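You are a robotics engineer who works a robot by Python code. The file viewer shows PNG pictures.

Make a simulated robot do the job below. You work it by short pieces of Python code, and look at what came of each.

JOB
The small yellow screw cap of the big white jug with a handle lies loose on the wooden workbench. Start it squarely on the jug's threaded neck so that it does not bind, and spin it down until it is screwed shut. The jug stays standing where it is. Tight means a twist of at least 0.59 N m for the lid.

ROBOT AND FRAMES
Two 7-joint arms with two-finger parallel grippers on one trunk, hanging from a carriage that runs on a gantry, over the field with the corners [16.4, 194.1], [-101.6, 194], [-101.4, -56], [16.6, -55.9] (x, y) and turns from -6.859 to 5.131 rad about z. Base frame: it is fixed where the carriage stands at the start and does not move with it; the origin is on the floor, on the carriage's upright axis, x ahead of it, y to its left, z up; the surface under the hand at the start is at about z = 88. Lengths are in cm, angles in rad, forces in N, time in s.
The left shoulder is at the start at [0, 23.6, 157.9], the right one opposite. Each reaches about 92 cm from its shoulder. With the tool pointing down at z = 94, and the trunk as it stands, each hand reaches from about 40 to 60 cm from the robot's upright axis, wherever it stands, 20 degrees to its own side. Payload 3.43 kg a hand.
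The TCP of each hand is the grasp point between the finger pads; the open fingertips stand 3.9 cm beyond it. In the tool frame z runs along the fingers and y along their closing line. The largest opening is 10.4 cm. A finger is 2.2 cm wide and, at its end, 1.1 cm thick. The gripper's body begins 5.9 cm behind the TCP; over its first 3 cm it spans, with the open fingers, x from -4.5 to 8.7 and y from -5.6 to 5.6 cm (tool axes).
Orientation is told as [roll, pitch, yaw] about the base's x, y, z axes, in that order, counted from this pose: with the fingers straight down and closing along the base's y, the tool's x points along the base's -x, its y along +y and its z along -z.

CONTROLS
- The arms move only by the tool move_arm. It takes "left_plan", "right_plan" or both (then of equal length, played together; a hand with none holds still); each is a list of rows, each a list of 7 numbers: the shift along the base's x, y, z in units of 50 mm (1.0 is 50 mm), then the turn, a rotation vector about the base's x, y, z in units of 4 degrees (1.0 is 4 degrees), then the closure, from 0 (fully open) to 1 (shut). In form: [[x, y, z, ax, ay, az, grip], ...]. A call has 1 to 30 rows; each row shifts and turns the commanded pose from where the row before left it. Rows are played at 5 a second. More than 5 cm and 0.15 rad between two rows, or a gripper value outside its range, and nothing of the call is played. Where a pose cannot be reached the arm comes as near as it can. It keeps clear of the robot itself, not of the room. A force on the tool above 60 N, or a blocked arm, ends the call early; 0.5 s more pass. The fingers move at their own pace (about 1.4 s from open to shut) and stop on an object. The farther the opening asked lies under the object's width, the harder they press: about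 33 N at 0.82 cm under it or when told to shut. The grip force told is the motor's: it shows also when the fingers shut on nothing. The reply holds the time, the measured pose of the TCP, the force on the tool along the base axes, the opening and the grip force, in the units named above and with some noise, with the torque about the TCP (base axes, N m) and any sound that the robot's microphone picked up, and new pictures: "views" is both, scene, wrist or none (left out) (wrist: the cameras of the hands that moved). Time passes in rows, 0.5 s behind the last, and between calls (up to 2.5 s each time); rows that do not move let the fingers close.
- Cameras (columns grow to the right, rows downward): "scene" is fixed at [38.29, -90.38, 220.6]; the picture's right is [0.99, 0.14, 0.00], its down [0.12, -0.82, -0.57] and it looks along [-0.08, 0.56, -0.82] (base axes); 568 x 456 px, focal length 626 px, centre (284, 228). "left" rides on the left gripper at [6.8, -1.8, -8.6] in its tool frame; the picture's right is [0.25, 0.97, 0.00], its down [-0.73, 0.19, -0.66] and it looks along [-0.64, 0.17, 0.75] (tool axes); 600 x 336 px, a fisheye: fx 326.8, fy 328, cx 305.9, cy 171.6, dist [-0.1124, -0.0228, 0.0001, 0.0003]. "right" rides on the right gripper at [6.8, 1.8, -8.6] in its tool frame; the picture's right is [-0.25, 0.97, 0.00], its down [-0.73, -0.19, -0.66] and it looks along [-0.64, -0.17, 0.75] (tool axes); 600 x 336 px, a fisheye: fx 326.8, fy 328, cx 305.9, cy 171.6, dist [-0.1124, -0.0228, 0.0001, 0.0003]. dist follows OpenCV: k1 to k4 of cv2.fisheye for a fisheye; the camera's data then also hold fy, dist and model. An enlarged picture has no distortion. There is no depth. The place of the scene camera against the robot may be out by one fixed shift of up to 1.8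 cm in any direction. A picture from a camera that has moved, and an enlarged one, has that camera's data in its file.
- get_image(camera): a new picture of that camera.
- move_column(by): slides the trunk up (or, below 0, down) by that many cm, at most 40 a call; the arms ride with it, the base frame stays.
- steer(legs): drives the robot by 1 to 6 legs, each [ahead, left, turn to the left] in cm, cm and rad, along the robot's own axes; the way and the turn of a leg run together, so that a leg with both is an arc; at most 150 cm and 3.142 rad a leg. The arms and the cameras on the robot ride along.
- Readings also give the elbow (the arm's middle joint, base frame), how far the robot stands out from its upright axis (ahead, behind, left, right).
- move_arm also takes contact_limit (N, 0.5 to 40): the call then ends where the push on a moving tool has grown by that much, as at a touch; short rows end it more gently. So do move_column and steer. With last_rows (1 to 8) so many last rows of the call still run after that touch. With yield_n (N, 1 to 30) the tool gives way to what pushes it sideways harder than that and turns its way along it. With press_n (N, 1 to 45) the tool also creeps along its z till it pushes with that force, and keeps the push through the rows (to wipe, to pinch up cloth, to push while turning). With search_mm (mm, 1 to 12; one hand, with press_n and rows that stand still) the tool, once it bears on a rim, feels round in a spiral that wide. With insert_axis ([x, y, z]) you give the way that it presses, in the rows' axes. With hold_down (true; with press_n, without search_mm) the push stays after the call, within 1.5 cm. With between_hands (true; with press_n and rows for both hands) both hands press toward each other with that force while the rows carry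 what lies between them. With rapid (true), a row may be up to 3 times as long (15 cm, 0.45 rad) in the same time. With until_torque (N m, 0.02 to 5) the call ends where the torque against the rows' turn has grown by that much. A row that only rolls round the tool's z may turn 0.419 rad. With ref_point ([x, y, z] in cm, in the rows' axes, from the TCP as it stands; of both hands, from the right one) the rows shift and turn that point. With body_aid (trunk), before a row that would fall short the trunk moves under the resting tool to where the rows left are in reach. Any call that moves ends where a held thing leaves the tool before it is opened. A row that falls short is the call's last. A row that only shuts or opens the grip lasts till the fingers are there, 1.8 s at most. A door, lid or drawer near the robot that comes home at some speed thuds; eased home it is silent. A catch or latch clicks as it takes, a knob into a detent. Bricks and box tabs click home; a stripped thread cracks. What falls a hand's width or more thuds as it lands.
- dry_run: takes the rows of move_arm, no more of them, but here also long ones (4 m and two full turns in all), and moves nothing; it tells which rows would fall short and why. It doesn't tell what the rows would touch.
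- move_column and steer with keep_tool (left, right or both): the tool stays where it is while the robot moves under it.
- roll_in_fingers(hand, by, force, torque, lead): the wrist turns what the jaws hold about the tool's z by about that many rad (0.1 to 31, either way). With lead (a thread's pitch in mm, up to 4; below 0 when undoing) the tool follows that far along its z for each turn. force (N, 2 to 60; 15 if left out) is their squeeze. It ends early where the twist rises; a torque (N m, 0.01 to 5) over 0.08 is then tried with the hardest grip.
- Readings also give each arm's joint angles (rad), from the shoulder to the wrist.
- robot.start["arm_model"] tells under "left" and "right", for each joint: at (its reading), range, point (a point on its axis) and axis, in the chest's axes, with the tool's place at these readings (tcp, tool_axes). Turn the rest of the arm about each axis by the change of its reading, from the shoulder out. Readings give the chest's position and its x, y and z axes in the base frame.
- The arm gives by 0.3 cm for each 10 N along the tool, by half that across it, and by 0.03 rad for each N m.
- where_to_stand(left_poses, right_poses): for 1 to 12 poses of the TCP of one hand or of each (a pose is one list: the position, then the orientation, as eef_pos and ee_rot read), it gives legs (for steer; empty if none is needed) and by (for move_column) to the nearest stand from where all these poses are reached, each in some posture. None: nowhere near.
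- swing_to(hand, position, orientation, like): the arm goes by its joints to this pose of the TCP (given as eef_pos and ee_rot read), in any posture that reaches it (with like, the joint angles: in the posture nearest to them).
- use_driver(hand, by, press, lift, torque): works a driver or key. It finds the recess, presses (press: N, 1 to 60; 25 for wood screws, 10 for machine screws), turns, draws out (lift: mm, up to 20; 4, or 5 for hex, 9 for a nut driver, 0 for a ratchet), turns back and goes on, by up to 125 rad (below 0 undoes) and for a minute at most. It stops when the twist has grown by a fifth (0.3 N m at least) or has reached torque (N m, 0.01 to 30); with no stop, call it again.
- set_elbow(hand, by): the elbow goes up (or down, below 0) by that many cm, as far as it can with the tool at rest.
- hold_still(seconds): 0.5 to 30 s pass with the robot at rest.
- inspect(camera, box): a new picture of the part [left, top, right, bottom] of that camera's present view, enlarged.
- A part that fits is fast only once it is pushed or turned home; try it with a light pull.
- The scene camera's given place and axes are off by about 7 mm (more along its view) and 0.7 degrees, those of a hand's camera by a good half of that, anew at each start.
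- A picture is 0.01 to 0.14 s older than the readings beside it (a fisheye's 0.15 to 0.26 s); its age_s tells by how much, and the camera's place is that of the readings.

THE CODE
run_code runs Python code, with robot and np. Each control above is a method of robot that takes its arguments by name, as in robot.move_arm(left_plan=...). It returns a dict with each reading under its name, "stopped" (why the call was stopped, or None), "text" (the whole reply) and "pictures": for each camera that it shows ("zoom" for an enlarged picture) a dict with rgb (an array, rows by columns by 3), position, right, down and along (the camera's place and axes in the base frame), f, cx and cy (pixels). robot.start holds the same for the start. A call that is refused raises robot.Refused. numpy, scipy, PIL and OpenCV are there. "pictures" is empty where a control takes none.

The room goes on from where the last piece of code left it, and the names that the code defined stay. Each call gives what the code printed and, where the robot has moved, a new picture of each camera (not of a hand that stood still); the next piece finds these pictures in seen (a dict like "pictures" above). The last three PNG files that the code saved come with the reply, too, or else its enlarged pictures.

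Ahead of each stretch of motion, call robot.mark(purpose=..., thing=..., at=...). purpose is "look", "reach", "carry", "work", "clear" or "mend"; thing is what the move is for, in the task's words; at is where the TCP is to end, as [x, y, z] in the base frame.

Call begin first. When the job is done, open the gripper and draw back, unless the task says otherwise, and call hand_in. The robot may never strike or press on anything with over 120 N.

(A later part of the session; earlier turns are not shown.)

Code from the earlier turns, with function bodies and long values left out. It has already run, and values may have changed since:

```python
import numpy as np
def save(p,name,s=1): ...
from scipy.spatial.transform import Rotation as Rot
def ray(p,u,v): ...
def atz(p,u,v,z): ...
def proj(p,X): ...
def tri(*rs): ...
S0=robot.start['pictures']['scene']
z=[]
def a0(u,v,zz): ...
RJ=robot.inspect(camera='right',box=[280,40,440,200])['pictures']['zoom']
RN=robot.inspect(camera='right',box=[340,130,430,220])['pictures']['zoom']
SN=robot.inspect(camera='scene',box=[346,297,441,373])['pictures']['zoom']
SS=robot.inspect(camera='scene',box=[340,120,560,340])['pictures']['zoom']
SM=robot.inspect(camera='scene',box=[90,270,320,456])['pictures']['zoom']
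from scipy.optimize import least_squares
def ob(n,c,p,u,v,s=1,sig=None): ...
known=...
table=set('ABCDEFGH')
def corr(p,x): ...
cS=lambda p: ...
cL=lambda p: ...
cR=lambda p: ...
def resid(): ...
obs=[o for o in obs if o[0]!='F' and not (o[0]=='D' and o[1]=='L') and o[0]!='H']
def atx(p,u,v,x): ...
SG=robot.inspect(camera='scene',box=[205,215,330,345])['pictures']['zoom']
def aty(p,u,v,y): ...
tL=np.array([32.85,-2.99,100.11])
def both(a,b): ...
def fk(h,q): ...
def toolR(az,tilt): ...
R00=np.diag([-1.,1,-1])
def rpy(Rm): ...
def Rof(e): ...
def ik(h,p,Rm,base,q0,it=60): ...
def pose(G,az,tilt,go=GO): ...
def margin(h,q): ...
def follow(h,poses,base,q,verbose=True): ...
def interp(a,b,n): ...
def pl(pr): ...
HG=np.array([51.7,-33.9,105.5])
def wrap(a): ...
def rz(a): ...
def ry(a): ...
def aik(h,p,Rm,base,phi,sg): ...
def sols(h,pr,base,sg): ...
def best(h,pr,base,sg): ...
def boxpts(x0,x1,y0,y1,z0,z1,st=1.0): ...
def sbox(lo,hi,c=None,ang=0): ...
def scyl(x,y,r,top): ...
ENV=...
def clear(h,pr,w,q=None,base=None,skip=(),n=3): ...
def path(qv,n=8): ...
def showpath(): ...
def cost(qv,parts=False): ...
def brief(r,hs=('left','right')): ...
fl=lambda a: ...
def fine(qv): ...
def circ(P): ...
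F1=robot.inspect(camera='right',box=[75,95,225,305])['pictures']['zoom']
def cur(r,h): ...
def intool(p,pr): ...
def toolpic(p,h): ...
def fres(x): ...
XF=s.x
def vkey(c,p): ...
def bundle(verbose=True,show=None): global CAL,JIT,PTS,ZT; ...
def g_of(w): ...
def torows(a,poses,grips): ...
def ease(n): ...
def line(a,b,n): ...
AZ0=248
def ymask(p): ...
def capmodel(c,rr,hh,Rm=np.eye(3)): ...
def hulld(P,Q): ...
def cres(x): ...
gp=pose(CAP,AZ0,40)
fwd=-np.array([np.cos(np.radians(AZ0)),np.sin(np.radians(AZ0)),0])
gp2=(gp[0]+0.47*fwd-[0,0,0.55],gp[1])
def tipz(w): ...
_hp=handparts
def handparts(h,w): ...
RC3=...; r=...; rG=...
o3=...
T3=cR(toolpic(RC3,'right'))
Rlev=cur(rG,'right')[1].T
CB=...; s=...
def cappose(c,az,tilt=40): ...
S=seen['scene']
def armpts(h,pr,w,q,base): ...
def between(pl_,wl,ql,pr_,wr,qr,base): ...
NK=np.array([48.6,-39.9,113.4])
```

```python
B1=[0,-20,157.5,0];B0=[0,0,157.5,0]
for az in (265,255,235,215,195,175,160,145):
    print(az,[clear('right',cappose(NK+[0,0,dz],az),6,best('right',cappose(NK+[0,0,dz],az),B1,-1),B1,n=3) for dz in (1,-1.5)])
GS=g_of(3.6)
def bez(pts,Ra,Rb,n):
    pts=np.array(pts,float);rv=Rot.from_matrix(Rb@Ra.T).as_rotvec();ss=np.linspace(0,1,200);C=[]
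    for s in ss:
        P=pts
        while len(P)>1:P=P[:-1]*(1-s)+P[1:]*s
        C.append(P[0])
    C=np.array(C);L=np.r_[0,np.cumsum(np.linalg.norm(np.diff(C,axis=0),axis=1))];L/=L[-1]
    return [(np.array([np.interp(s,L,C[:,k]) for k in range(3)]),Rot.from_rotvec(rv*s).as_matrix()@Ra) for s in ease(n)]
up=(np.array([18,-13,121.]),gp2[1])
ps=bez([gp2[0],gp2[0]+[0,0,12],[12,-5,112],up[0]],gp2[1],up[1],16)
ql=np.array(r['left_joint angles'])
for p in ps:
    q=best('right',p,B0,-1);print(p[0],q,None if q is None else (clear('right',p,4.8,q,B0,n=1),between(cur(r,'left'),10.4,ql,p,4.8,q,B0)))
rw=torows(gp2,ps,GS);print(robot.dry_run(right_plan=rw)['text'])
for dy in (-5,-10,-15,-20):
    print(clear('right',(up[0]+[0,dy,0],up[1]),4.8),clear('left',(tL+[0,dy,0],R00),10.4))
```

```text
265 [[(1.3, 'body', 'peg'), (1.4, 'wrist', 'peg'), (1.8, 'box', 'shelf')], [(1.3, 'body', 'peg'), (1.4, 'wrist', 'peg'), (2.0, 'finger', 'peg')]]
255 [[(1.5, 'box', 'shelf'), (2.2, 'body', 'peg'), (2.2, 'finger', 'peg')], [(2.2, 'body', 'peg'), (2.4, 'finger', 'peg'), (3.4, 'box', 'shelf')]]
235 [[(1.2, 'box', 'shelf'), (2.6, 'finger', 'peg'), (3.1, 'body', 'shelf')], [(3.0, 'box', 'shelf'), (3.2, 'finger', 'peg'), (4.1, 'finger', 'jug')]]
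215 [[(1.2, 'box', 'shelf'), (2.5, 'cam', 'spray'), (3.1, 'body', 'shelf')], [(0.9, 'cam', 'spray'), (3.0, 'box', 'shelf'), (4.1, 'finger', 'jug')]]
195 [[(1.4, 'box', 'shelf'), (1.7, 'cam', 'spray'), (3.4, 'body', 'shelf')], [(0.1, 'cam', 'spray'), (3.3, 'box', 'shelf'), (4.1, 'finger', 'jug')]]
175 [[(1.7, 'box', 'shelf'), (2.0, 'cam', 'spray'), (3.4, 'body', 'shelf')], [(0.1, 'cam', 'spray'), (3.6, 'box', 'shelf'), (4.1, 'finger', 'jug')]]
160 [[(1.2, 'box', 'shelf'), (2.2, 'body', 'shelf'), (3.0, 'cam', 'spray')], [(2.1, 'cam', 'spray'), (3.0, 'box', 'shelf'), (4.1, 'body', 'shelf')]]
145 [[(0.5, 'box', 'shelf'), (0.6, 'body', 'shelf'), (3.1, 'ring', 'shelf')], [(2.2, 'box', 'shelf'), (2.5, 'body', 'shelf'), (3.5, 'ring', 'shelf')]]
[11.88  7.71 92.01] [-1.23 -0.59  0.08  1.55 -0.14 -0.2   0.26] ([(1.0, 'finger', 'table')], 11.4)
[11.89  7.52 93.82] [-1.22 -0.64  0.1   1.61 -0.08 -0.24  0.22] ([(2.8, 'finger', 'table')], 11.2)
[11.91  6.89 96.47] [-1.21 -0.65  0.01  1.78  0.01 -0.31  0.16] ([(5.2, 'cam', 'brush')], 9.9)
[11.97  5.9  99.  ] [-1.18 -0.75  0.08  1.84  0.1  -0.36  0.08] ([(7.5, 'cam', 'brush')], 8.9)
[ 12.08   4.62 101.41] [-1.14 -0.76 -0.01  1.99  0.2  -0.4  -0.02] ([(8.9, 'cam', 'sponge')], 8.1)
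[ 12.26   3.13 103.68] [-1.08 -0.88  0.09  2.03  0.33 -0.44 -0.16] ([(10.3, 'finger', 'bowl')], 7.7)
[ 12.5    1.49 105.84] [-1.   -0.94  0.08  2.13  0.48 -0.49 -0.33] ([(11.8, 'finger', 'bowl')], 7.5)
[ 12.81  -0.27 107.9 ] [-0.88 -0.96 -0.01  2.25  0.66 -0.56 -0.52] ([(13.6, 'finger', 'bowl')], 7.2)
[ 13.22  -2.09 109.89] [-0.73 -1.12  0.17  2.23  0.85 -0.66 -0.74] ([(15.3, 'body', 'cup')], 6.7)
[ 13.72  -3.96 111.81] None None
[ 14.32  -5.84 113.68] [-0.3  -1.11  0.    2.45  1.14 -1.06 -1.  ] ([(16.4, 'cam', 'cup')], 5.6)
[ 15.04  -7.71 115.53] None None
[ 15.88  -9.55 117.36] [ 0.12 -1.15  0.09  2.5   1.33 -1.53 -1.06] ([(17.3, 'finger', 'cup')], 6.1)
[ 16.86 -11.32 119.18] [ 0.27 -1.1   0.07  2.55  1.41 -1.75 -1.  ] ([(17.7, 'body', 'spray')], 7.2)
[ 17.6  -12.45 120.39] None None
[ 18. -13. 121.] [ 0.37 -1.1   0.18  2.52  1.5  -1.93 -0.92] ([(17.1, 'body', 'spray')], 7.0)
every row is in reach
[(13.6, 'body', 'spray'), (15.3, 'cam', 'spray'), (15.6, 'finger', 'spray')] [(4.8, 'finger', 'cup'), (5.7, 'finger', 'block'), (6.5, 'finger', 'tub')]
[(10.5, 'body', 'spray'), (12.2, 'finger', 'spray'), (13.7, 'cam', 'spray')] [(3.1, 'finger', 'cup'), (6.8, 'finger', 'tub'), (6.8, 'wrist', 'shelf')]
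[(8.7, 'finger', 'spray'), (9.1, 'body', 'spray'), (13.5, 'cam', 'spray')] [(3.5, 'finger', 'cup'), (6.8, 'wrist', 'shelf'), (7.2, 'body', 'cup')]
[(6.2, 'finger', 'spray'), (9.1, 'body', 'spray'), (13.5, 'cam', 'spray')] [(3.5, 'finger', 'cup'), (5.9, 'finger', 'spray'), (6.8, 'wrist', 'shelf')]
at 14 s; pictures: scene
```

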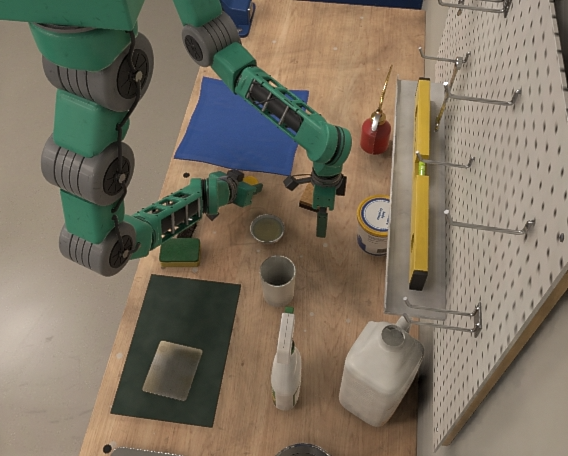

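```python
print('tub top',tri(ray(cR(F1),225/2,570/2),ray(cR(z[0]),418/1.5,785/1.5),ray(cS(SS),358/2,392/2)))
print('spray head',[atz(cS(SM),u/2,v/2,114.8) for u,v in [(947,212),(1008,214),(985,392),(925,385),(963,183),(1004,184)]],'body',[atz(cS(SM),u/2,v/2,100) for u,v in [(893,540),(1040,470)]])
ENV['spray']=sbox([27.9,-47,88],[30.8,-36.8,115.4]);ENV['spraybody']=sbox([26.3,-48,88],[32.6,-37,109])
ENV['table']=sbox([-11,-150,0],[57,150,88.1])
lpre=pose(HG,116,20,12);lpre0=(lpre[0]+[0,20,0],lpre[1]);la=cur(r,'left')
n=19
pl_=bez([la[0],la[0]+[3,0,8],lpre0[0]],la[1],lpre0[1],n)
up=(np.array([25,-10,123.]),gp2[1])
ps=bez([gp2[0],gp2[0]+[0,0,12],[19,3,114],up[0]],gp2[1],up[1],n)
wl=np.linspace(10.4,4.2,n+1)[1:]
for p,l,w in zip(ps,pl_,wl):
    q=best('right',p,B0,-1);ql=best('left',l,B0,-1)
    print(p[0],q,None if q is None else (clear('right',p,4.8,q,B0,n=1),between(l,w,ql,p,4.8,q,B0)),'|',clear('left',l,w,ql,B0,n=1))
print(ql)
rw=torows(gp2,ps,GS);lw=torows(la,pl_,[g_of(w) for w in wl]);print(robot.dry_run(right_plan=rw,left_plan=lw)['text'])
for dy in (-5,-10,-15,-20):
    print(clear('right',(up[0]+[0,dy,0],up[1]),4.8,n=2),clear('left',(lpre0[0]+[0,dy,0],lpre0[1]),4.2))
```

```text
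tub top (array([46.02, -2.88, 99.3 ]), [0.27914673166499737, 0.18168938872902968, 0.09835155816071664])
spray head [array([ 28.22, -38.85, 114.8 ]), array([ 30.49, -38.62, 114.8 ]), array([ 30.6 , -45.76, 114.8 ]), array([ 28.42, -45.79, 114.8 ]), array([ 28.65, -37.57, 114.8 ]), array([ 30.18, -37.41, 114.8 ])] body [array([ 26.96, -46.27, 100.  ]), array([ 32.42, -42.54, 100.  ])]
[11.89  7.73 91.9 ] [-1.23 -0.57  0.05  1.56 -0.14 -0.2   0.26] ([(1.1, 'finger', 'table')], 11.4) | [(5.0, 'finger', 'block')]
[11.97  7.67 93.49] [-1.22 -0.58  0.01  1.65 -0.07 -0.24  0.21] ([(2.7, 'finger', 'table')], 11.0) | [(5.5, 'finger', 'block')]
[12.24  7.48 95.85] [-1.2  -0.72  0.21  1.63  0.02 -0.29  0.13] ([(4.8, 'cam', 'brush')], 9.8) | [(5.5, 'finger', 'tub')]
[12.67  7.14 98.18] [-1.17 -0.71  0.11  1.78  0.13 -0.36  0.05] ([(7.0, 'cam', 'brush')], 8.5) | [(4.4, 'finger', 'tub')]
[ 13.24   6.66 100.44] [-1.13 -0.8   0.2   1.81  0.23 -0.41 -0.05] ([(9.3, 'cam', 'brush')], 7.4) | [(3.3, 'finger', 'tub')]
[ 13.93   6.05 102.65] [-1.08 -0.73  0.    2.01  0.33 -0.48 -0.14] ([(10.7, 'finger', 'bowl')], 6.3) | [(2.6, 'finger', 'tub')]
[ 14.71   5.3  104.77] [-1.01 -0.79  0.05  2.05  0.44 -0.55 -0.24] ([(12.0, 'finger', 'bowl')], 5.1) | [(2.5, 'finger', 'tub')]
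[ 15.57   4.42 106.82] [-0.94 -0.82  0.07  2.11  0.54 -0.62 -0.34] ([(13.4, 'finger', 'bowl')], 5.2) | [(2.7, 'finger', 'tub')]
[ 16.48   3.42 108.78] [-0.85 -0.85  0.07  2.18  0.64 -0.7  -0.43] ([(15.0, 'finger', 'bowl')], 4.6) | [(2.8, 'finger', 'tub')]
[ 17.43   2.3  110.67] [-0.76 -0.86  0.06  2.25  0.74 -0.8  -0.5 ] ([(15.4, 'cam', 'cup')], 4.4) | [(3.5, 'finger', 'tub')]
[ 18.41   1.07 112.47] [-0.66 -0.88  0.05  2.3   0.83 -0.9  -0.57] ([(15.5, 'cam', 'cup')], 4.3) | [(4.2, 'finger', 'tub')]
[ 19.39  -0.26 114.19] [-0.55 -0.89  0.07  2.34  0.91 -1.01 -0.62] ([(15.9, 'cam', 'cup')], 6.1) | [(4.8, 'finger', 'tub')]
[ 20.38  -1.68 115.84] [-0.44 -0.92  0.11  2.37  0.99 -1.13 -0.67] ([(16.5, 'cam', 'cup')], 6.5) | [(5.5, 'finger', 'tub')]
[ 21.35  -3.19 117.41] [-0.33 -0.94  0.17  2.37  1.07 -1.26 -0.69] ([(17.3, 'cam', 'cup')], 7.3) | [(6.1, 'finger', 'tub')]
[ 22.3   -4.78 118.9 ] [-0.22 -0.97  0.25  2.37  1.15 -1.39 -0.71] ([(18.4, 'cam', 'cup')], 8.8) | [(6.6, 'finger', 'tub')]
[ 23.23  -6.46 120.33] [-0.11 -1.    0.33  2.35  1.22 -1.52 -0.71] ([(18.0, 'body', 'shelf')], 10.3) | [(6.1, 'wrist', 'shelf')]
[ 24.13  -8.2  121.7 ] [-0.01 -0.94  0.3   2.38  1.3  -1.66 -0.68] ([(17.1, 'body', 'shelf')], 12.3) | [(5.7, 'wrist', 'shelf')]
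[ 24.72  -9.39 122.57] [ 0.06 -0.91  0.29  2.4   1.36 -1.76 -0.65] ([(16.5, 'body', 'shelf')], 13.6) | [(5.6, 'wrist', 'shelf')]
[ 25. -10. 123.] [ 0.09 -0.97  0.41  2.34  1.38 -1.79 -0.66] ([(16.2, 'body', 'shelf')], 14.4) | [(5.6, 'cam', 'tub')]
[-0.24 -0.29  0.51  1.18  1.53 -1.01 -1.23]
every row is in reach
[(14.4, 'cam', 'spray'), (16.2, 'body', 'shelf')] [(4.3, 'cam', 'tub'), (5.5, 'wrist', 'shelf'), (6.0, 'body', 'peg')]
[(11.2, 'cam', 'spray'), (13.0, 'body', 'spray')] [(4.3, 'cam', 'tub'), (5.5, 'wrist', 'shelf'), (6.0, 'body', 'peg')]
[(9.6, 'cam', 'spray'), (10.3, 'body', 'spray')] [(4.7, 'cam', 'tub'), (5.5, 'wrist', 'shelf'), (6.0, 'body', 'peg')]
[(8.0, 'finger', 'spray'), (9.5, 'body', 'spray')] [(5.5, 'wrist', 'shelf'), (6.0, 'body', 'peg'), (6.4, 'finger', 'wall')]
at 14 s; pictures: scene
```

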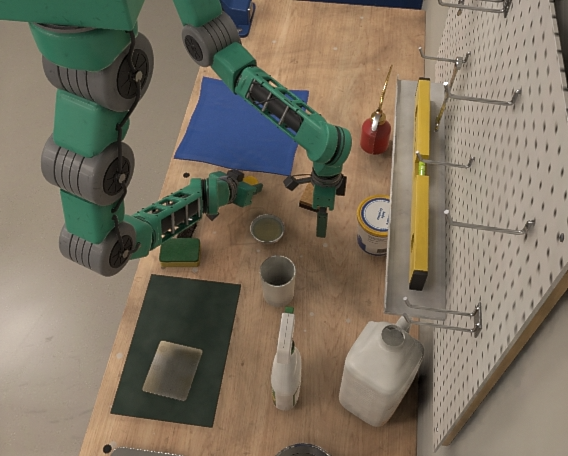

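```python
pl_=bez([la[0],la[0]+[1,0,10],lpre0[0]],la[1],lpre0[1],n)
ps=bez([gp2[0],gp2[0]+[0,0,11],[18,-1,111],up[0]],gp2[1],up[1],n)
chk=[]
for p,l,w in zip(ps,pl_,wl):
    q=best('right',p,B0,-1);ql=best('left',l,B0,-1)
    chk.append((margin('right',q),between(l,w,ql,p,4.8,q,B0),clear('left',l,w,ql,B0,n=1)[0][0]))
chk=np.min(chk,0);print(chk)
rw=torows(gp2,ps,GS);lw=torows(la,pl_,[g_of(w) for w in wl]);d=robot.dry_run(right_plan=rw,left_plan=lw);print(d['text'])
if chk[1]>3.5 and chk[2]>2.5 and 'every row' in d['text']:
    robot.mark(purpose='carry',thing='yellow screw cap',at=fl(up[0]))
    r=robot.move_arm(right_plan=rw,left_plan=lw);brief(r);print(lpre0[0],rpy(lpre0[1]))
```

```text
[0.14 4.9  3.7 ]
every row is in reach
t 18.8 stopped None chest [0.02, -0.01, 157.21]
  left pos [46.64, -3.82, 109.52] rot [0.014, -1.224, -1.13] F [0.3, 0.5, -0.4] T [0.0, -0.02, -0.02] w 4.23 0.0 q [-0.241, -0.134, 0.159, 1.428, 1.491, -1.023, -1.164]
  right pos [25.05, -10.02, 123.01] rot [-0.006, -0.872, 1.189] F [-0.2, 0.4, -0.3] T [-0.02, -0.01, -0.02] w 4.76 32.9 q [0.086, -0.953, 0.384, 2.36, 1.384, -1.798, -0.648]
[ 46.76  -3.76 109.6 ] [ 0.   -1.22 -1.12]
at 19 s; pictures: scene, right, left
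```

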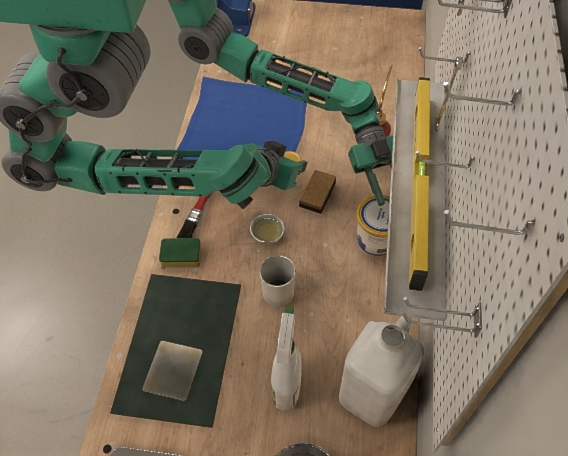

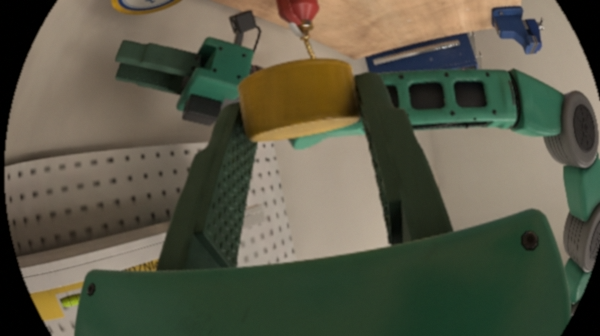

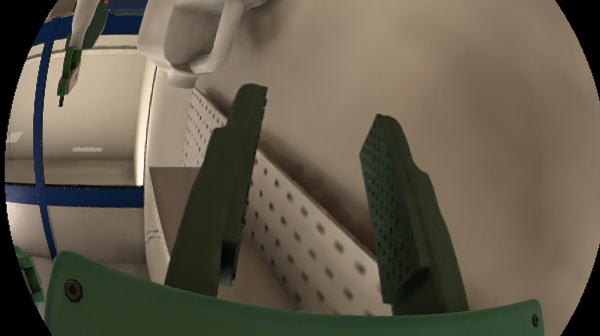

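```python
LA=robot.inspect(camera='left',box=[135,0,260,100])['pictures']['zoom']
LB=robot.inspect(camera='left',box=[50,75,280,310])['pictures']['zoom']
LC=robot.inspect(camera='left',box=[350,105,550,335])['pictures']['zoom']
save(LA,'a.png',2);save(LB,'b.png',2);save(LC,'c.png',2)
for p in (LA,LB,LC): print(p['f'],p['cx'],p['cy'],p['position'])
rA=r
```

```text
1013.3 746.8 787.5 [ 40.44   4.96 106.1 ]
416.1 632.9 231.9 [ 40.44   4.96 106.1 ]
441.6 -60.8 146.0 [ 40.44   4.96 106.1 ]
at 19 s; pictures: a.png, b.png, c.png
```

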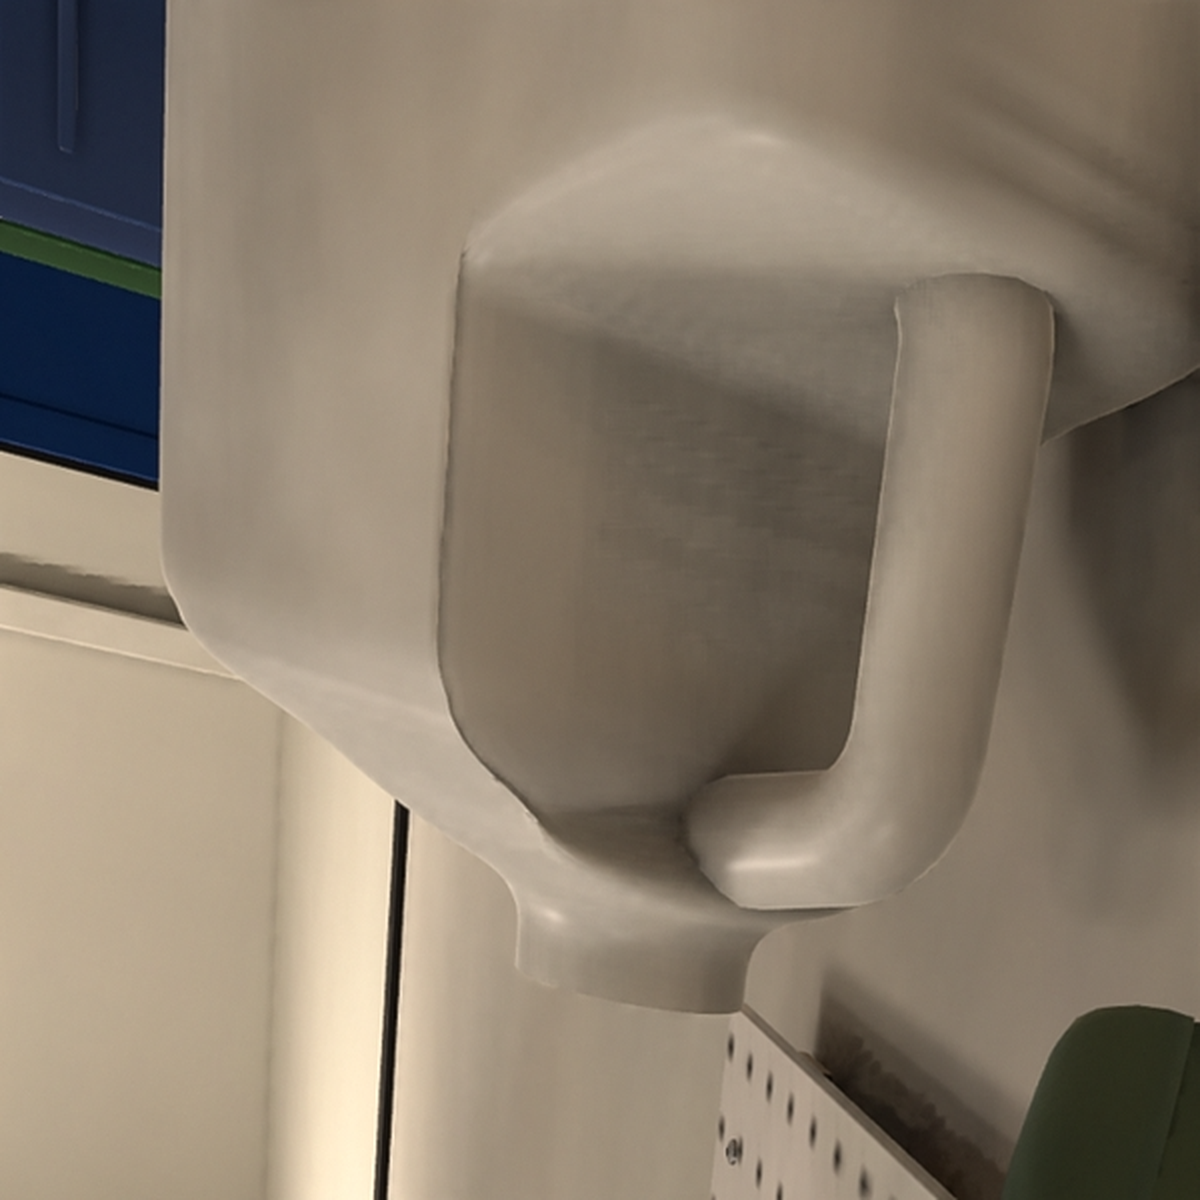

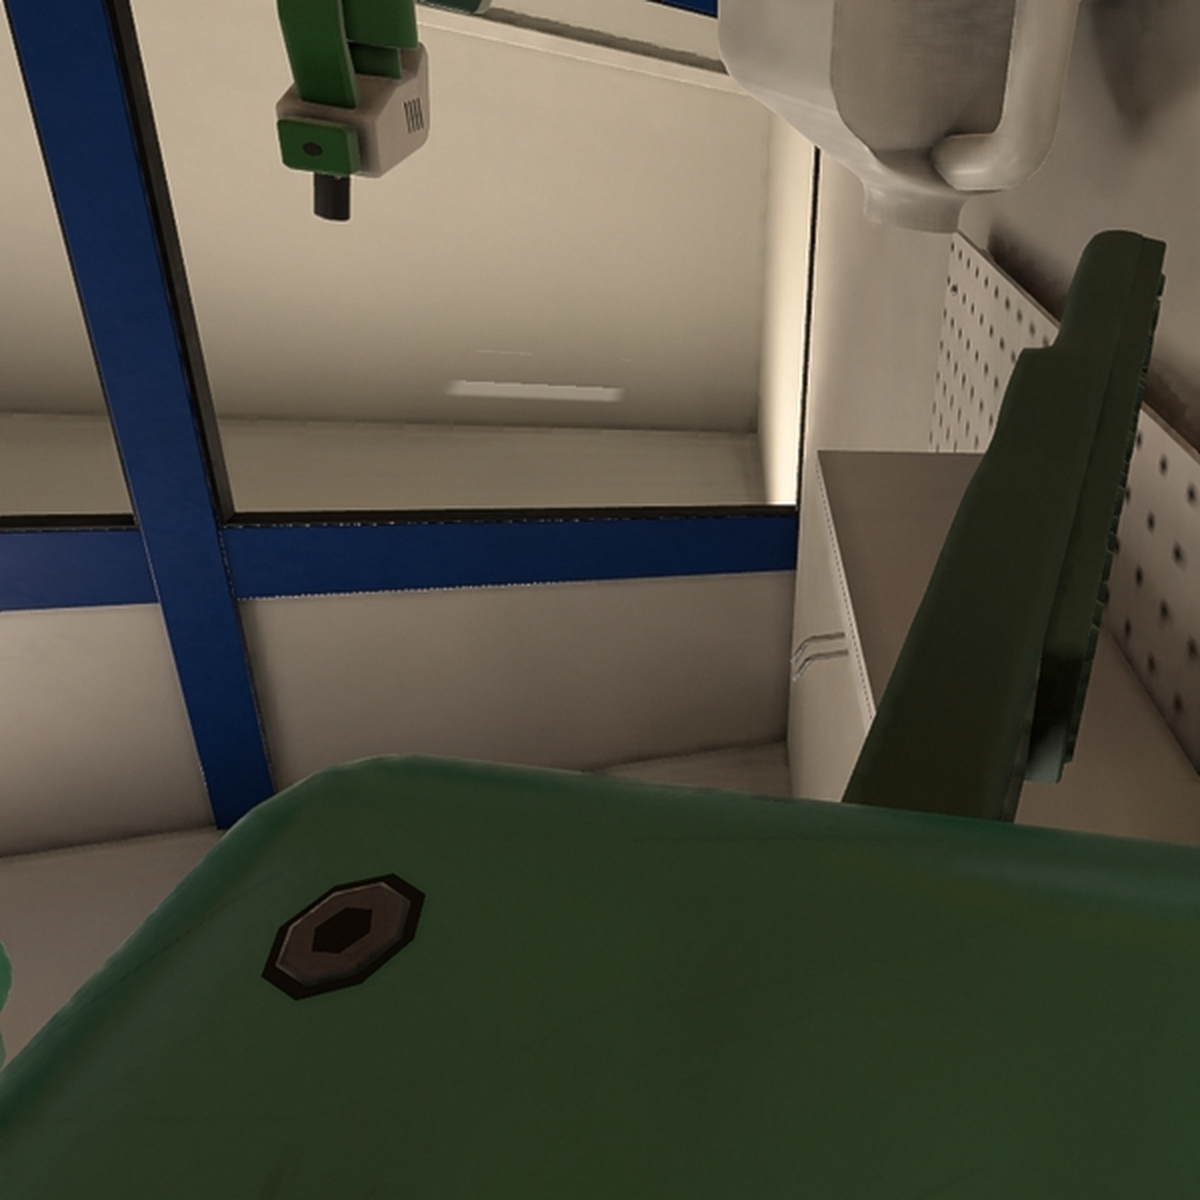

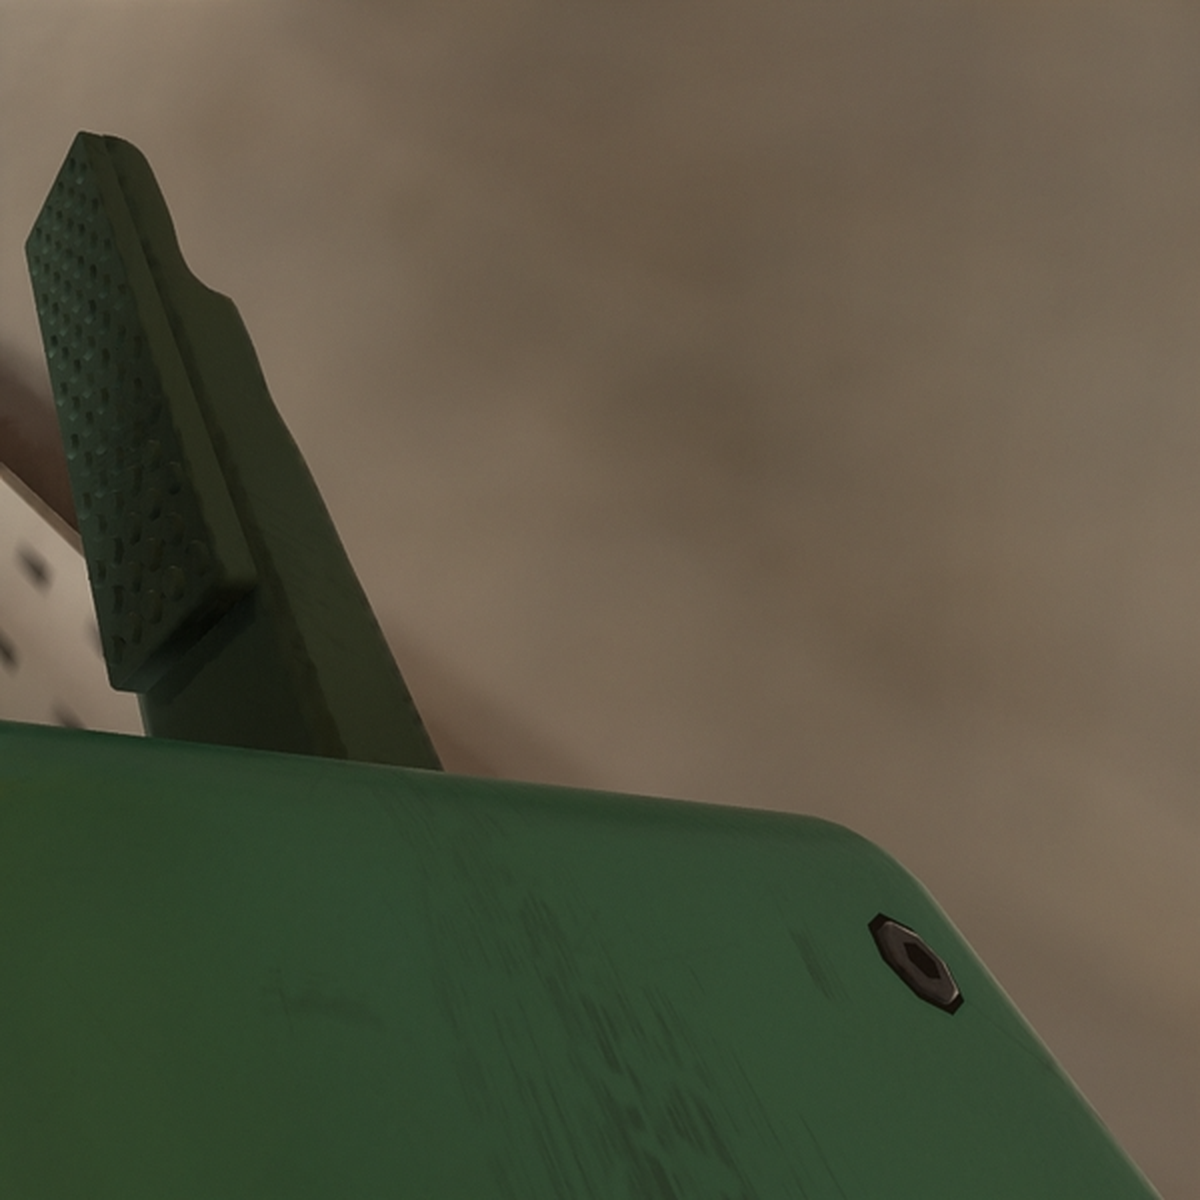

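```python
print('shelf corner',tri(ray(cL(LB),818/2,451/2),ray(cS(SN),450/2,203/2)))
print('hook tips',tri(ray(cL(LB),794/2,680/2),ray(cS(SN),707/2,20/2)),tri(ray(cL(LB),793/2,660/2),ray(cS(SN),700/2,212/2)))
print('hook bend',tri(ray(cL(LB),810/2,637/2),ray(cS(SN),760/2,300/2)))
print('nozzle top',tri(ray(cL(LB),318/2,171/2),ray(cS(SM),983/2,183/2)))
print('peg corner',tri(ray(cL(LA),733/2,1005/2),ray(cS(S0),433,450)))
print('neck',tri(ray(cL(LA),630/2,988/2),ray(cS(SN),562/2,462/2),ray(cR(RN),317/1.5,549/1.5)))
print('handle foot',tri(ray(cL(LA),975/2,305/2),ray(cR(RJ),630/1.5,550/1.5)))
print('handle bend',tri(ray(cL(LA),893/2,815/2),ray(cR(RN),700/1.5,400/1.5),ray(cS(SN),725/2,265/2)))
print('body corner',tri(ray(cL(LA),463/2,262/2),ray(cR(RJ),566/1.5,402/1.5)),tri(ray(cL(LA),498/2,777/2),ray(cR(RN),562/1.5,114/1.5),ray(cS(SN),342/2,302/2)))
robot.mark(purpose='carry',thing='yellow screw cap',at=fl(up[0]+[0,-20,0]))
r=robot.steer(legs=[[0,-20,0]]);brief(r);print(r['robot x, y, heading'],r['chest axes'])
LD=robot.inspect(camera='left',box=[120,0,330,140])['pictures']['zoom'];save(LD,'a.png',2)
```

```text
shelf corner (array([ 45.23, -42.97, 127.5 ]), [0.11799514610786643, 0.11799514610786858])
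hook tips (array([ 45.46, -52.01, 149.8 ]), [0.2216638482230397, 0.2216638482230358]) (array([ 45.5 , -54.05, 149.51]), [0.21847413649888078, 0.21847413649887978])
hook bend (array([ 46.47, -53.91, 147.48]), [0.16714245742183606, 0.1671424574218484])
nozzle top (array([ 29.23, -37.39, 114.78]), [0.17281051565682473, 0.17281051565682745])
peg corner (array([ 55.  , -60.44, 117.41]), [0.2203318216069027, 0.2203318216069071])
neck (array([ 48.39, -40.04, 113.84]), [0.11160081818267198, 0.17524495687999642, 0.12476999921613023])
handle foot (array([ 51.32, -33.51, 101.  ]), [0.1390406924258008, 0.13904069242578088])
handle bend (array([ 51.44, -34.24, 109.21]), [0.05982150779599689, 0.13346286713999334, 0.17684373077639148])
body corner (array([ 44.38, -35.31, 102.76]), [0.18008998516659014, 0.180089985166563]) (array([ 45.32, -36.03, 110.05]), [0.08299350605856479, 0.05922025988888363, 0.12955467539713386])
t 20.7 stopped None chest [0.07, -19.93, 157.19]
  left pos [46.79, -23.89, 109.63] rot [0.014, -1.224, -1.13] F [-0.2, -0.5, -0.4] T [-0.01, 0.0, 0.01] w 4.23 0.1 q [-0.241, -0.134, 0.159, 1.428, 1.491, -1.025, -1.162]
  right pos [24.95, -29.94, 122.96] rot [-0.006, -0.872, 1.187] F [-0.1, 0.2, 0.5] T [-0.03, -0.03, -0.02] w 4.76 33.0 q [0.084, -0.953, 0.384, 2.361, 1.384, -1.798, -0.649]
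[-0.32, -19.87, -0.0] [[1.0, -0.0019, 0.0], [0.0019, 1.0, -0.0001], [0.0, 0.0001, 1.0]]
at 21 s; pictures: scene, right, left, a.png
```

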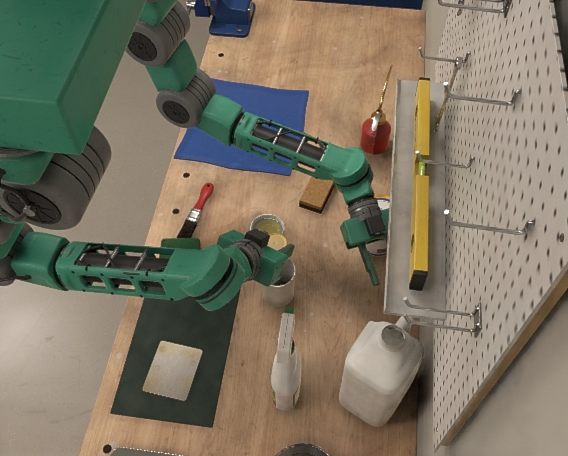

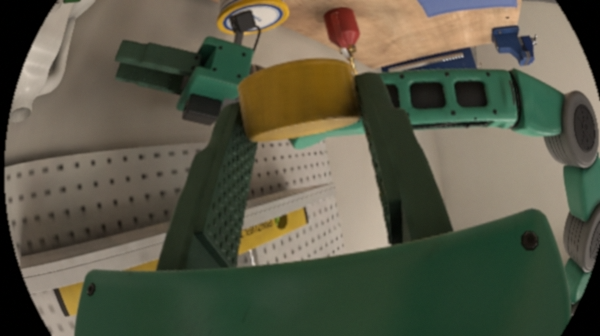

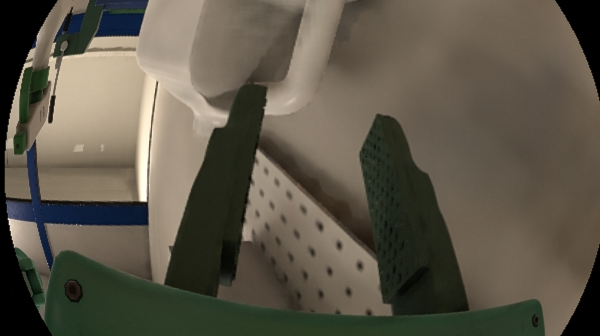

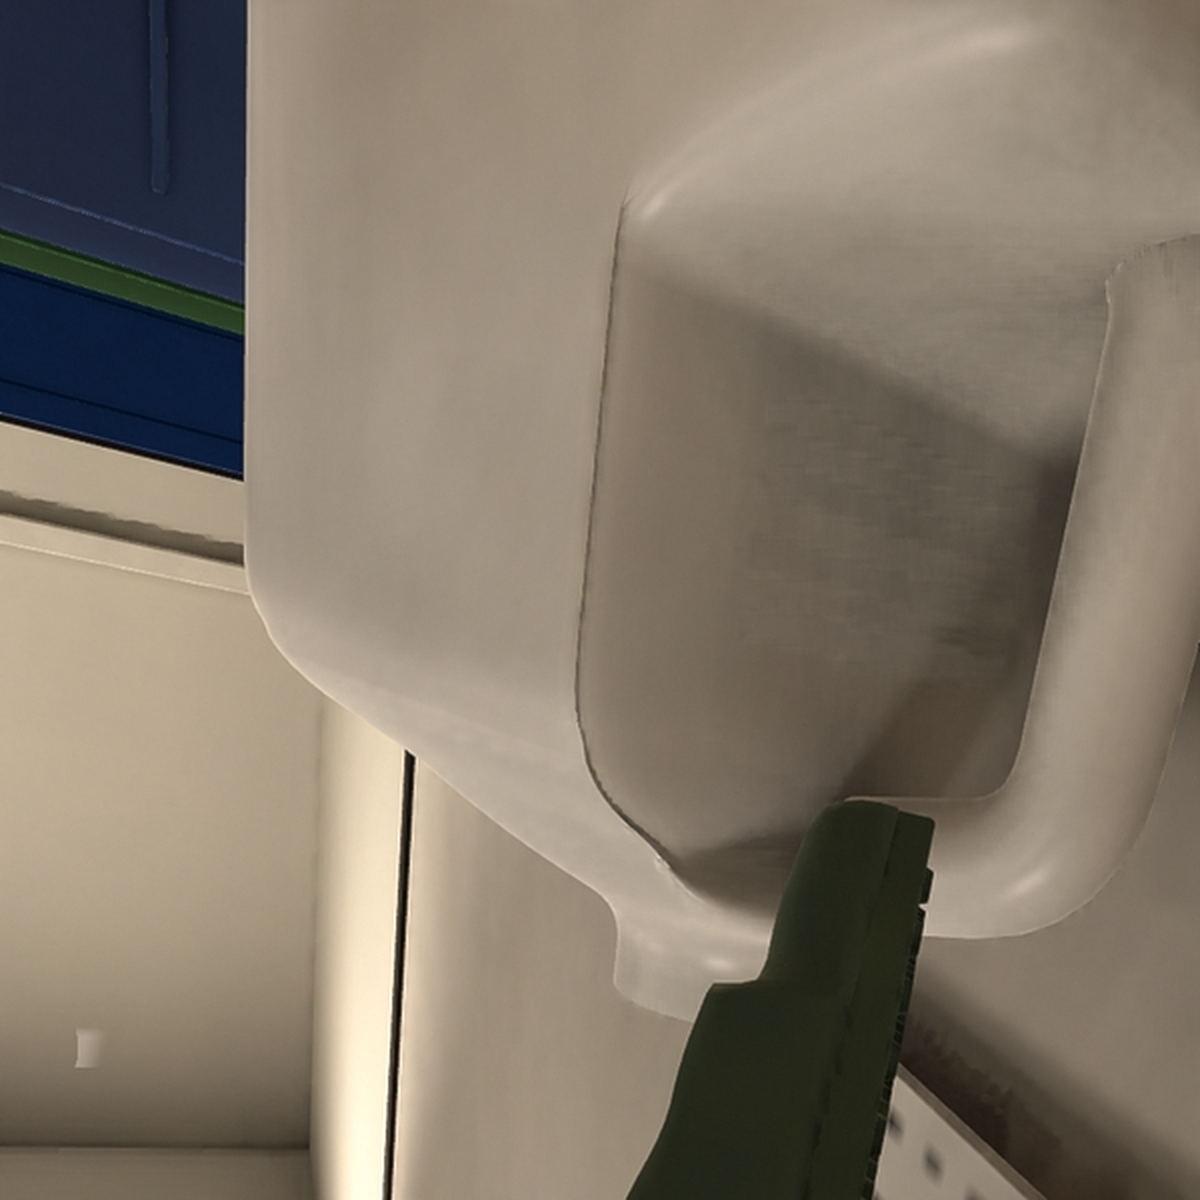

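```python
LE=robot.inspect(camera='left',box=[225,0,365,125])['pictures']['zoom'];save(LE,'a.png',2)
RE=robot.inspect(camera='right',box=[15,30,75,125])['pictures']['zoom'];save(RE,'b.png',2)
for p in (LE,RE): print(p['f'],p['cx'],p['cy'],p['position'])
rB=r
```

```text
1179.2 349.3 753.4 [ 40.53 -15.16 106.21]
307.8 660.0 660.0 [ 19.06 -39.5  123.38]
at 21 s; pictures: a.png, b.png
```

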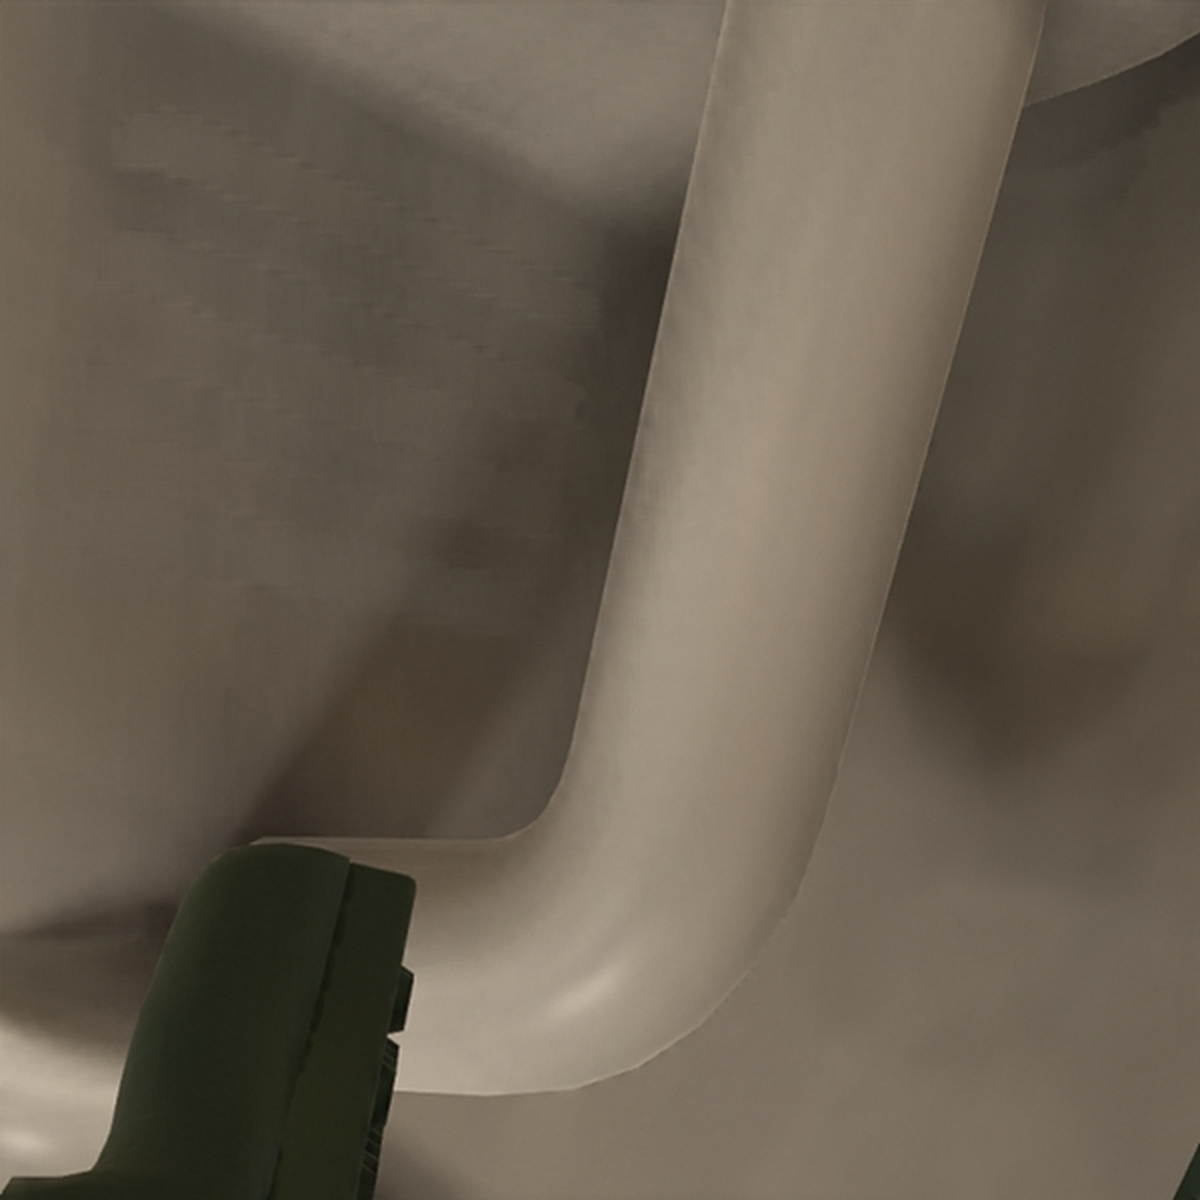

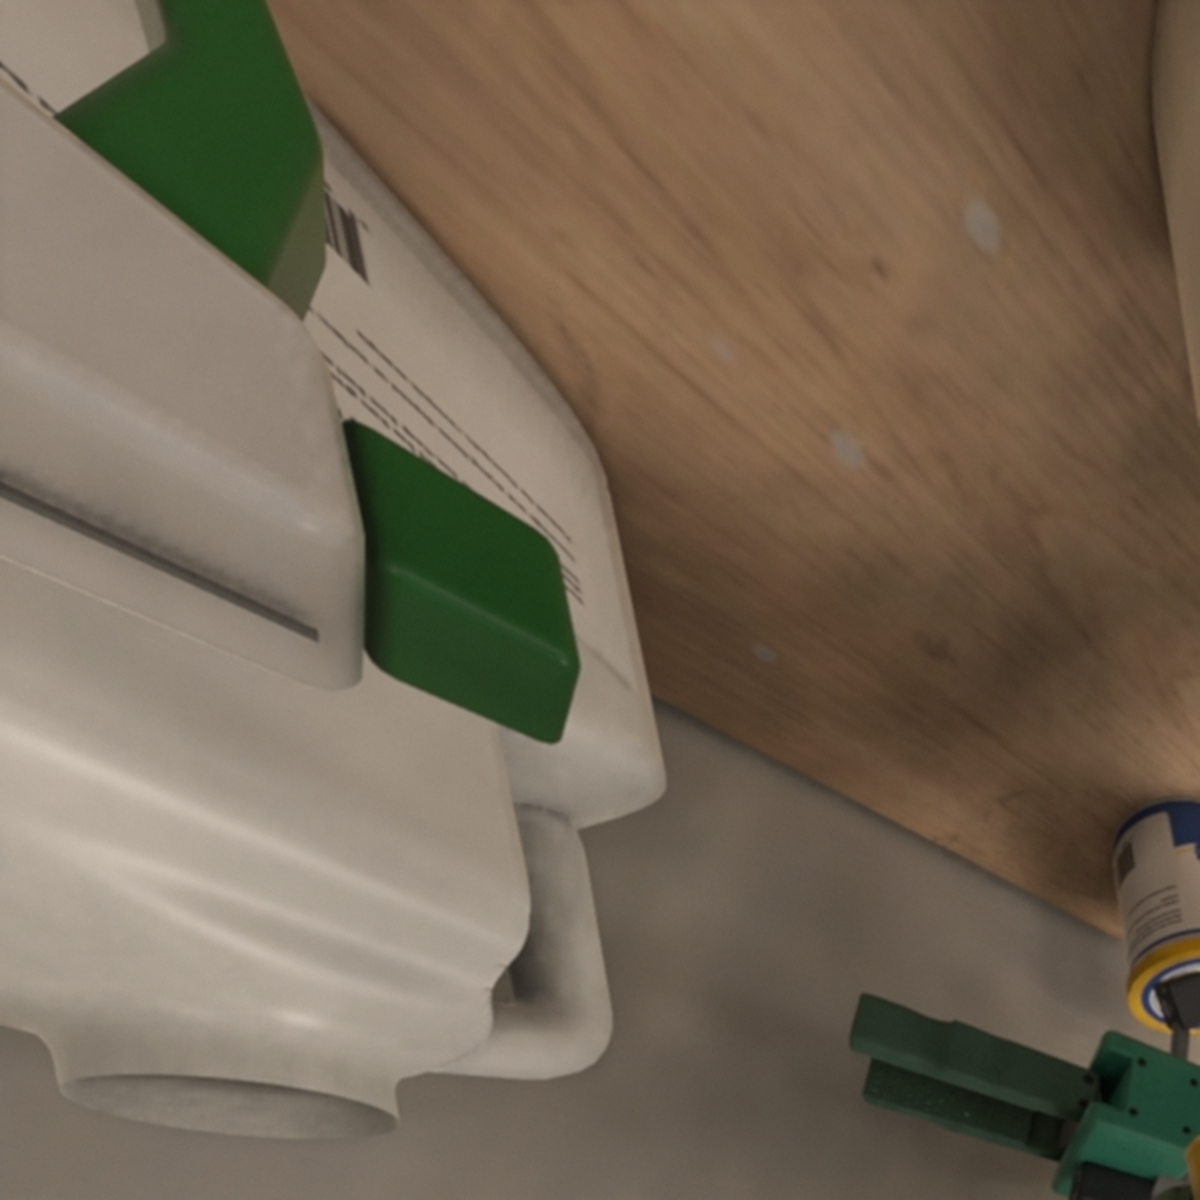

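```python
for a_ in [('C','R',RE,982,225,2),('B','R',RE,848,448,2),('E','R',RE,722,347,2),('neck','L',LA,630,988,2),
 ('shelf','L',LB,818,451,2),('shelf','S',SN,450,203,2),('notch','L',LA,498,777,2),('notch','L',LD,637,828,2),('notch','R',RN,562,114,1.5),('notch','S',SN,342,302,2),('notch','R',RE,505,966,2),
 ('hook','L',LB,794,680,2),('hook','S',SN,707,20,2),('seam','R',RE,318,635,2),('seam','S',SG,716,691,2)]: ob(*a_)
fl_o=[(LB,1166,243,1,-1,0),(LC,80,131,1,1,0),(LC,25,246,-1,1,0),(LC,228,584,1,1,1),(LC,113,690,-1,1,1),(LB,343,931,1,-1,2),(LC,921,961,1,1,2)]
def flres(x):
    a,b,zr,xs,ys,zs,zt,w=x[6:];o=[];dz=tipz(4.23)-3.9
    for p,u,v,sx,sy,k in fl_o:
        X=[[sx*a,sy*2.14,zt+dz],[sx*b,sy*2.14,zr+dz],[xs,sy*ys,zs]][k]
        o+=list((proj(corr(toolpic(p,'left'),x[:6]),X)[0]-[u/2,v/2])/1.5)
    return np.array(o)
import inspect as _i
def bundle(verbose=True,show=None):
    global CAL,PTS,ZT,JIT
    names=sorted({o[0] for o in obs}); ci={'S':0,'L':1,'R':2}; views=sorted({vkey(o[1],o[2]) for o in obs if o[1]!='S'}); nv=len(views)
    P0=[known[n][0] if n in known else tri(*[ray(o[2],o[3],o[4]) for o in obs if o[0]==n])[0] for n in names]
    sg=np.array([1.2,1.2,1.5,.012,.012,.012]+[.35,.35,.45,.006,.006,.006]); k0=27+6*nv
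    Ms=np.array([np.stack([o[2]['right'],o[2]['down'],o[2]['along']],1) for o in obs]);O=np.array([o[2]['position'] for o in obs])
    D=np.array([np.linalg.solve(M,ray(o[2],o[3],o[4])[1]) for M,o in zip(Ms,obs)]);CI=np.array([ci[o[1]] for o in obs])
    VI=np.array([views.index(vkey(o[1],o[2])) if o[1]!='S' else nv for o in obs]);NI=np.array([names.index(o[0]) for o in obs]);SG_=np.array([o[5] for o in obs])[:,None]
    def res(x):
        J=x[27:k0].reshape(-1,6);P=x[k0:].reshape(-1,3)
        r=list(x[:12]/sg)+[(x[18]-88)/0.3]+list(fres(np.r_[x[12:18],x[19:27]]))+list(flres(np.r_[x[6:12],x[19:27]]))+list((J/[.1,.1,.1,.004,.004,.004]).ravel())
        X=x[:18].reshape(3,6)[CI]+np.r_[J,np.zeros((1,6))][VI]
        o=O+np.einsum('nij,nj->ni',Ms,X[:,:3]);d=np.einsum('nij,nj->ni',Ms,Rot.from_rotvec(X[:,3:]).apply(D));w=P[NI]-o
        r+=list((np.cross(d,w/np.linalg.norm(w,axis=1)[:,None])/SG_).ravel())
        for i,n in enumerate(names):
            if n in table: r.append((P[i,2]-x[18])/0.03)
            if n in known: r+=list((P[i]-known[n][0])/known[n][1])
        return np.array(r)
    s=least_squares(res,np.r_[CAL['S'],CAL['L'],CAL['R'],88,XF[6:],np.zeros(6*nv),np.ravel([PTS.get(n,p) for n,p in zip(names,P0)])],loss='soft_l1',f_scale=2,max_nfev=40,x_scale='jac')
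    x=s.x; CAL={c:x[i*6:i*6+6] for c,i in ci.items()}; ZT=x[18]; PTS=dict(zip(names,x[k0:].reshape(-1,3))); JIT=dict(zip(views,x[27:k0].reshape(-1,6)))
    sd=np.sqrt(np.diag(np.linalg.inv(s.jac.T@s.jac)))
    print('cost',s.cost,'table',ZT,sd[18],x[19:27])
    for c in CAL: print(c,CAL[c][:3],np.degrees(CAL[c][3:]))
    for v in JIT: print(v[0],np.array(v[1:]),JIT[v][:3],np.degrees(JIT[v][3:]))
    for i,n in enumerate(names):
        if show is None or n in show: print(n,PTS[n],sd[k0+3*i:k0+3+3*i])
bundle(show=['neck','notch','shelf','seam','hook'])
def cj(c,p): return corr(p,CAL[c]+JIT.get(vkey(c,p),0))
sil=[('L',LE,2,[(726,0),(650,385),(575,740),(1045,10),(940,405),(835,790)]),('L',LA,2,[(898,350),(875,560),(858,720),(1052,360),(1022,560),(988,750)]),('R',RN,1.5,[(690,75),(735,190),(775,290),(570,200),(612,315)]),('R',RE,2,[(585,850),(608,990)])]
def bres(x):
    c=np.array([x[0],x[1],105]);ax=np.array([x[2],x[3],1]);o_=[]
    for cam,p,s,pts in sil:
        for u,v in pts:
            o,d=ray(cj(cam,p),u/s,v/s);nn=np.cross(ax,d);o_.append(abs((o-c)@nn)/np.linalg.norm(nn)-x[4])
    return o_
s=least_squares(bres,[51.4,-33.9,0,0,1.1]);BAR=s.x;print('bar',np.round(s.x,3).tolist(),s.fun)
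NK=PTS['neck'];U=np.r_[BAR[:2]-NK[:2],0];print('bar dist',np.linalg.norm(U),'az',np.degrees(np.arctan2(U[1],U[0])));U/=np.linalg.norm(U);Nn=np.array([-U[1],U[0],0])
jc=lambda X:np.array([(X-NK)@U,(X-NK)@Nn,X[2]])
print('notch',jc(PTS['notch']),'corner',jc(tri(ray(cj('L',LA),463/2,262/2),ray(cj('L',LD),625/2,205/2),ray(cj('R',RJ),566/1.5,402/1.5))[0]))
def atplane(p,u,v,P0,nn):
    o,d=ray(p,u,v);return o+d*((P0-o)@nn)/(d@nn)
print('handle root underside',jc(atplane(cj('L',LE),265/2,837/2,NK,Nn)),jc(atplane(cj('L',LE),510/2,837/2,NK,Nn)),'top',jc(atplane(cj('L',LE),480/2,1095/2,NK,Nn)),'root',jc(atplane(cj('L',LA),688/2,830/2,NK+1.0*Nn,Nn)))
```

```text
cost 24.25767933090126 table 88.11519270085965 0.12683948974947867 [ 1.04  1.04 -2.95  2.34  4.66 -6.69  3.88  5.2 ]
S [-1.59 -0.04  2.4 ] [-0.57 -0.36  0.13]
L [-0.45 -0.33  0.73] [-0.19  0.12 -0.24]
R [ 0.16  0.29 -0.15] [-0.47 -0.25 -0.12]
L [ 26.  -5. 109.] [ 0.02  0.11 -0.02] [-0.15 -0.06 -0.04]
L [ 40.   5. 106.] [0.   0.03 0.03] [-0.06  0.08 -0.11]
L [ 41. -15. 106.] [-0.04 -0.05 -0.03] [ 0.09 -0.08  0.01]
R [  1.  -8. 108.] [ 0.04 -0.1  -0.04] [ 0.19 -0.01  0.5 ]
R [ 19. -40. 123.] [-0.07 -0.04 -0.03] [-0.01 -0.13 -0.15]
R [ 22. -41. 140.] [ 0.07  0.05 -0.02] [-0.11  0.19 -0.16]
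hook [ 45.79 -51.23 148.84] [0.18 0.35 0.43]
neck [ 48.56 -39.87 113.63] [0.1  0.11 0.1 ]
notch [ 45.48 -35.88 109.85] [0.09 0.1  0.09]
seam [ 29.4  -38.91 115.18] [0.11 0.09 0.12]
shelf [ 45.43 -42.59 127.01] [0.13 0.2  0.2 ]
bar [51.692, -33.765, 0.006, -0.017, 1.147] [ 0.15  0.09  0.08 -0.07 -0.09 -0.14 -0.05 -0.09 -0.14  0.14  0.13  0.04  0.03  0.02  0.02 -0.03 -0.08  0.02 -0.02]
bar dist 6.8656782837742485 az 62.84031040581467
notch [  2.15   4.56 109.85] corner [  2.34   5.76 102.57]
handle root underside [  2.14   0.   109.15] [  4.92   0.   108.44] top [  5.18   0.   110.75] root [  2.5    1.   110.19]
at 21 s; pictures: none, as the robot has not moved
```

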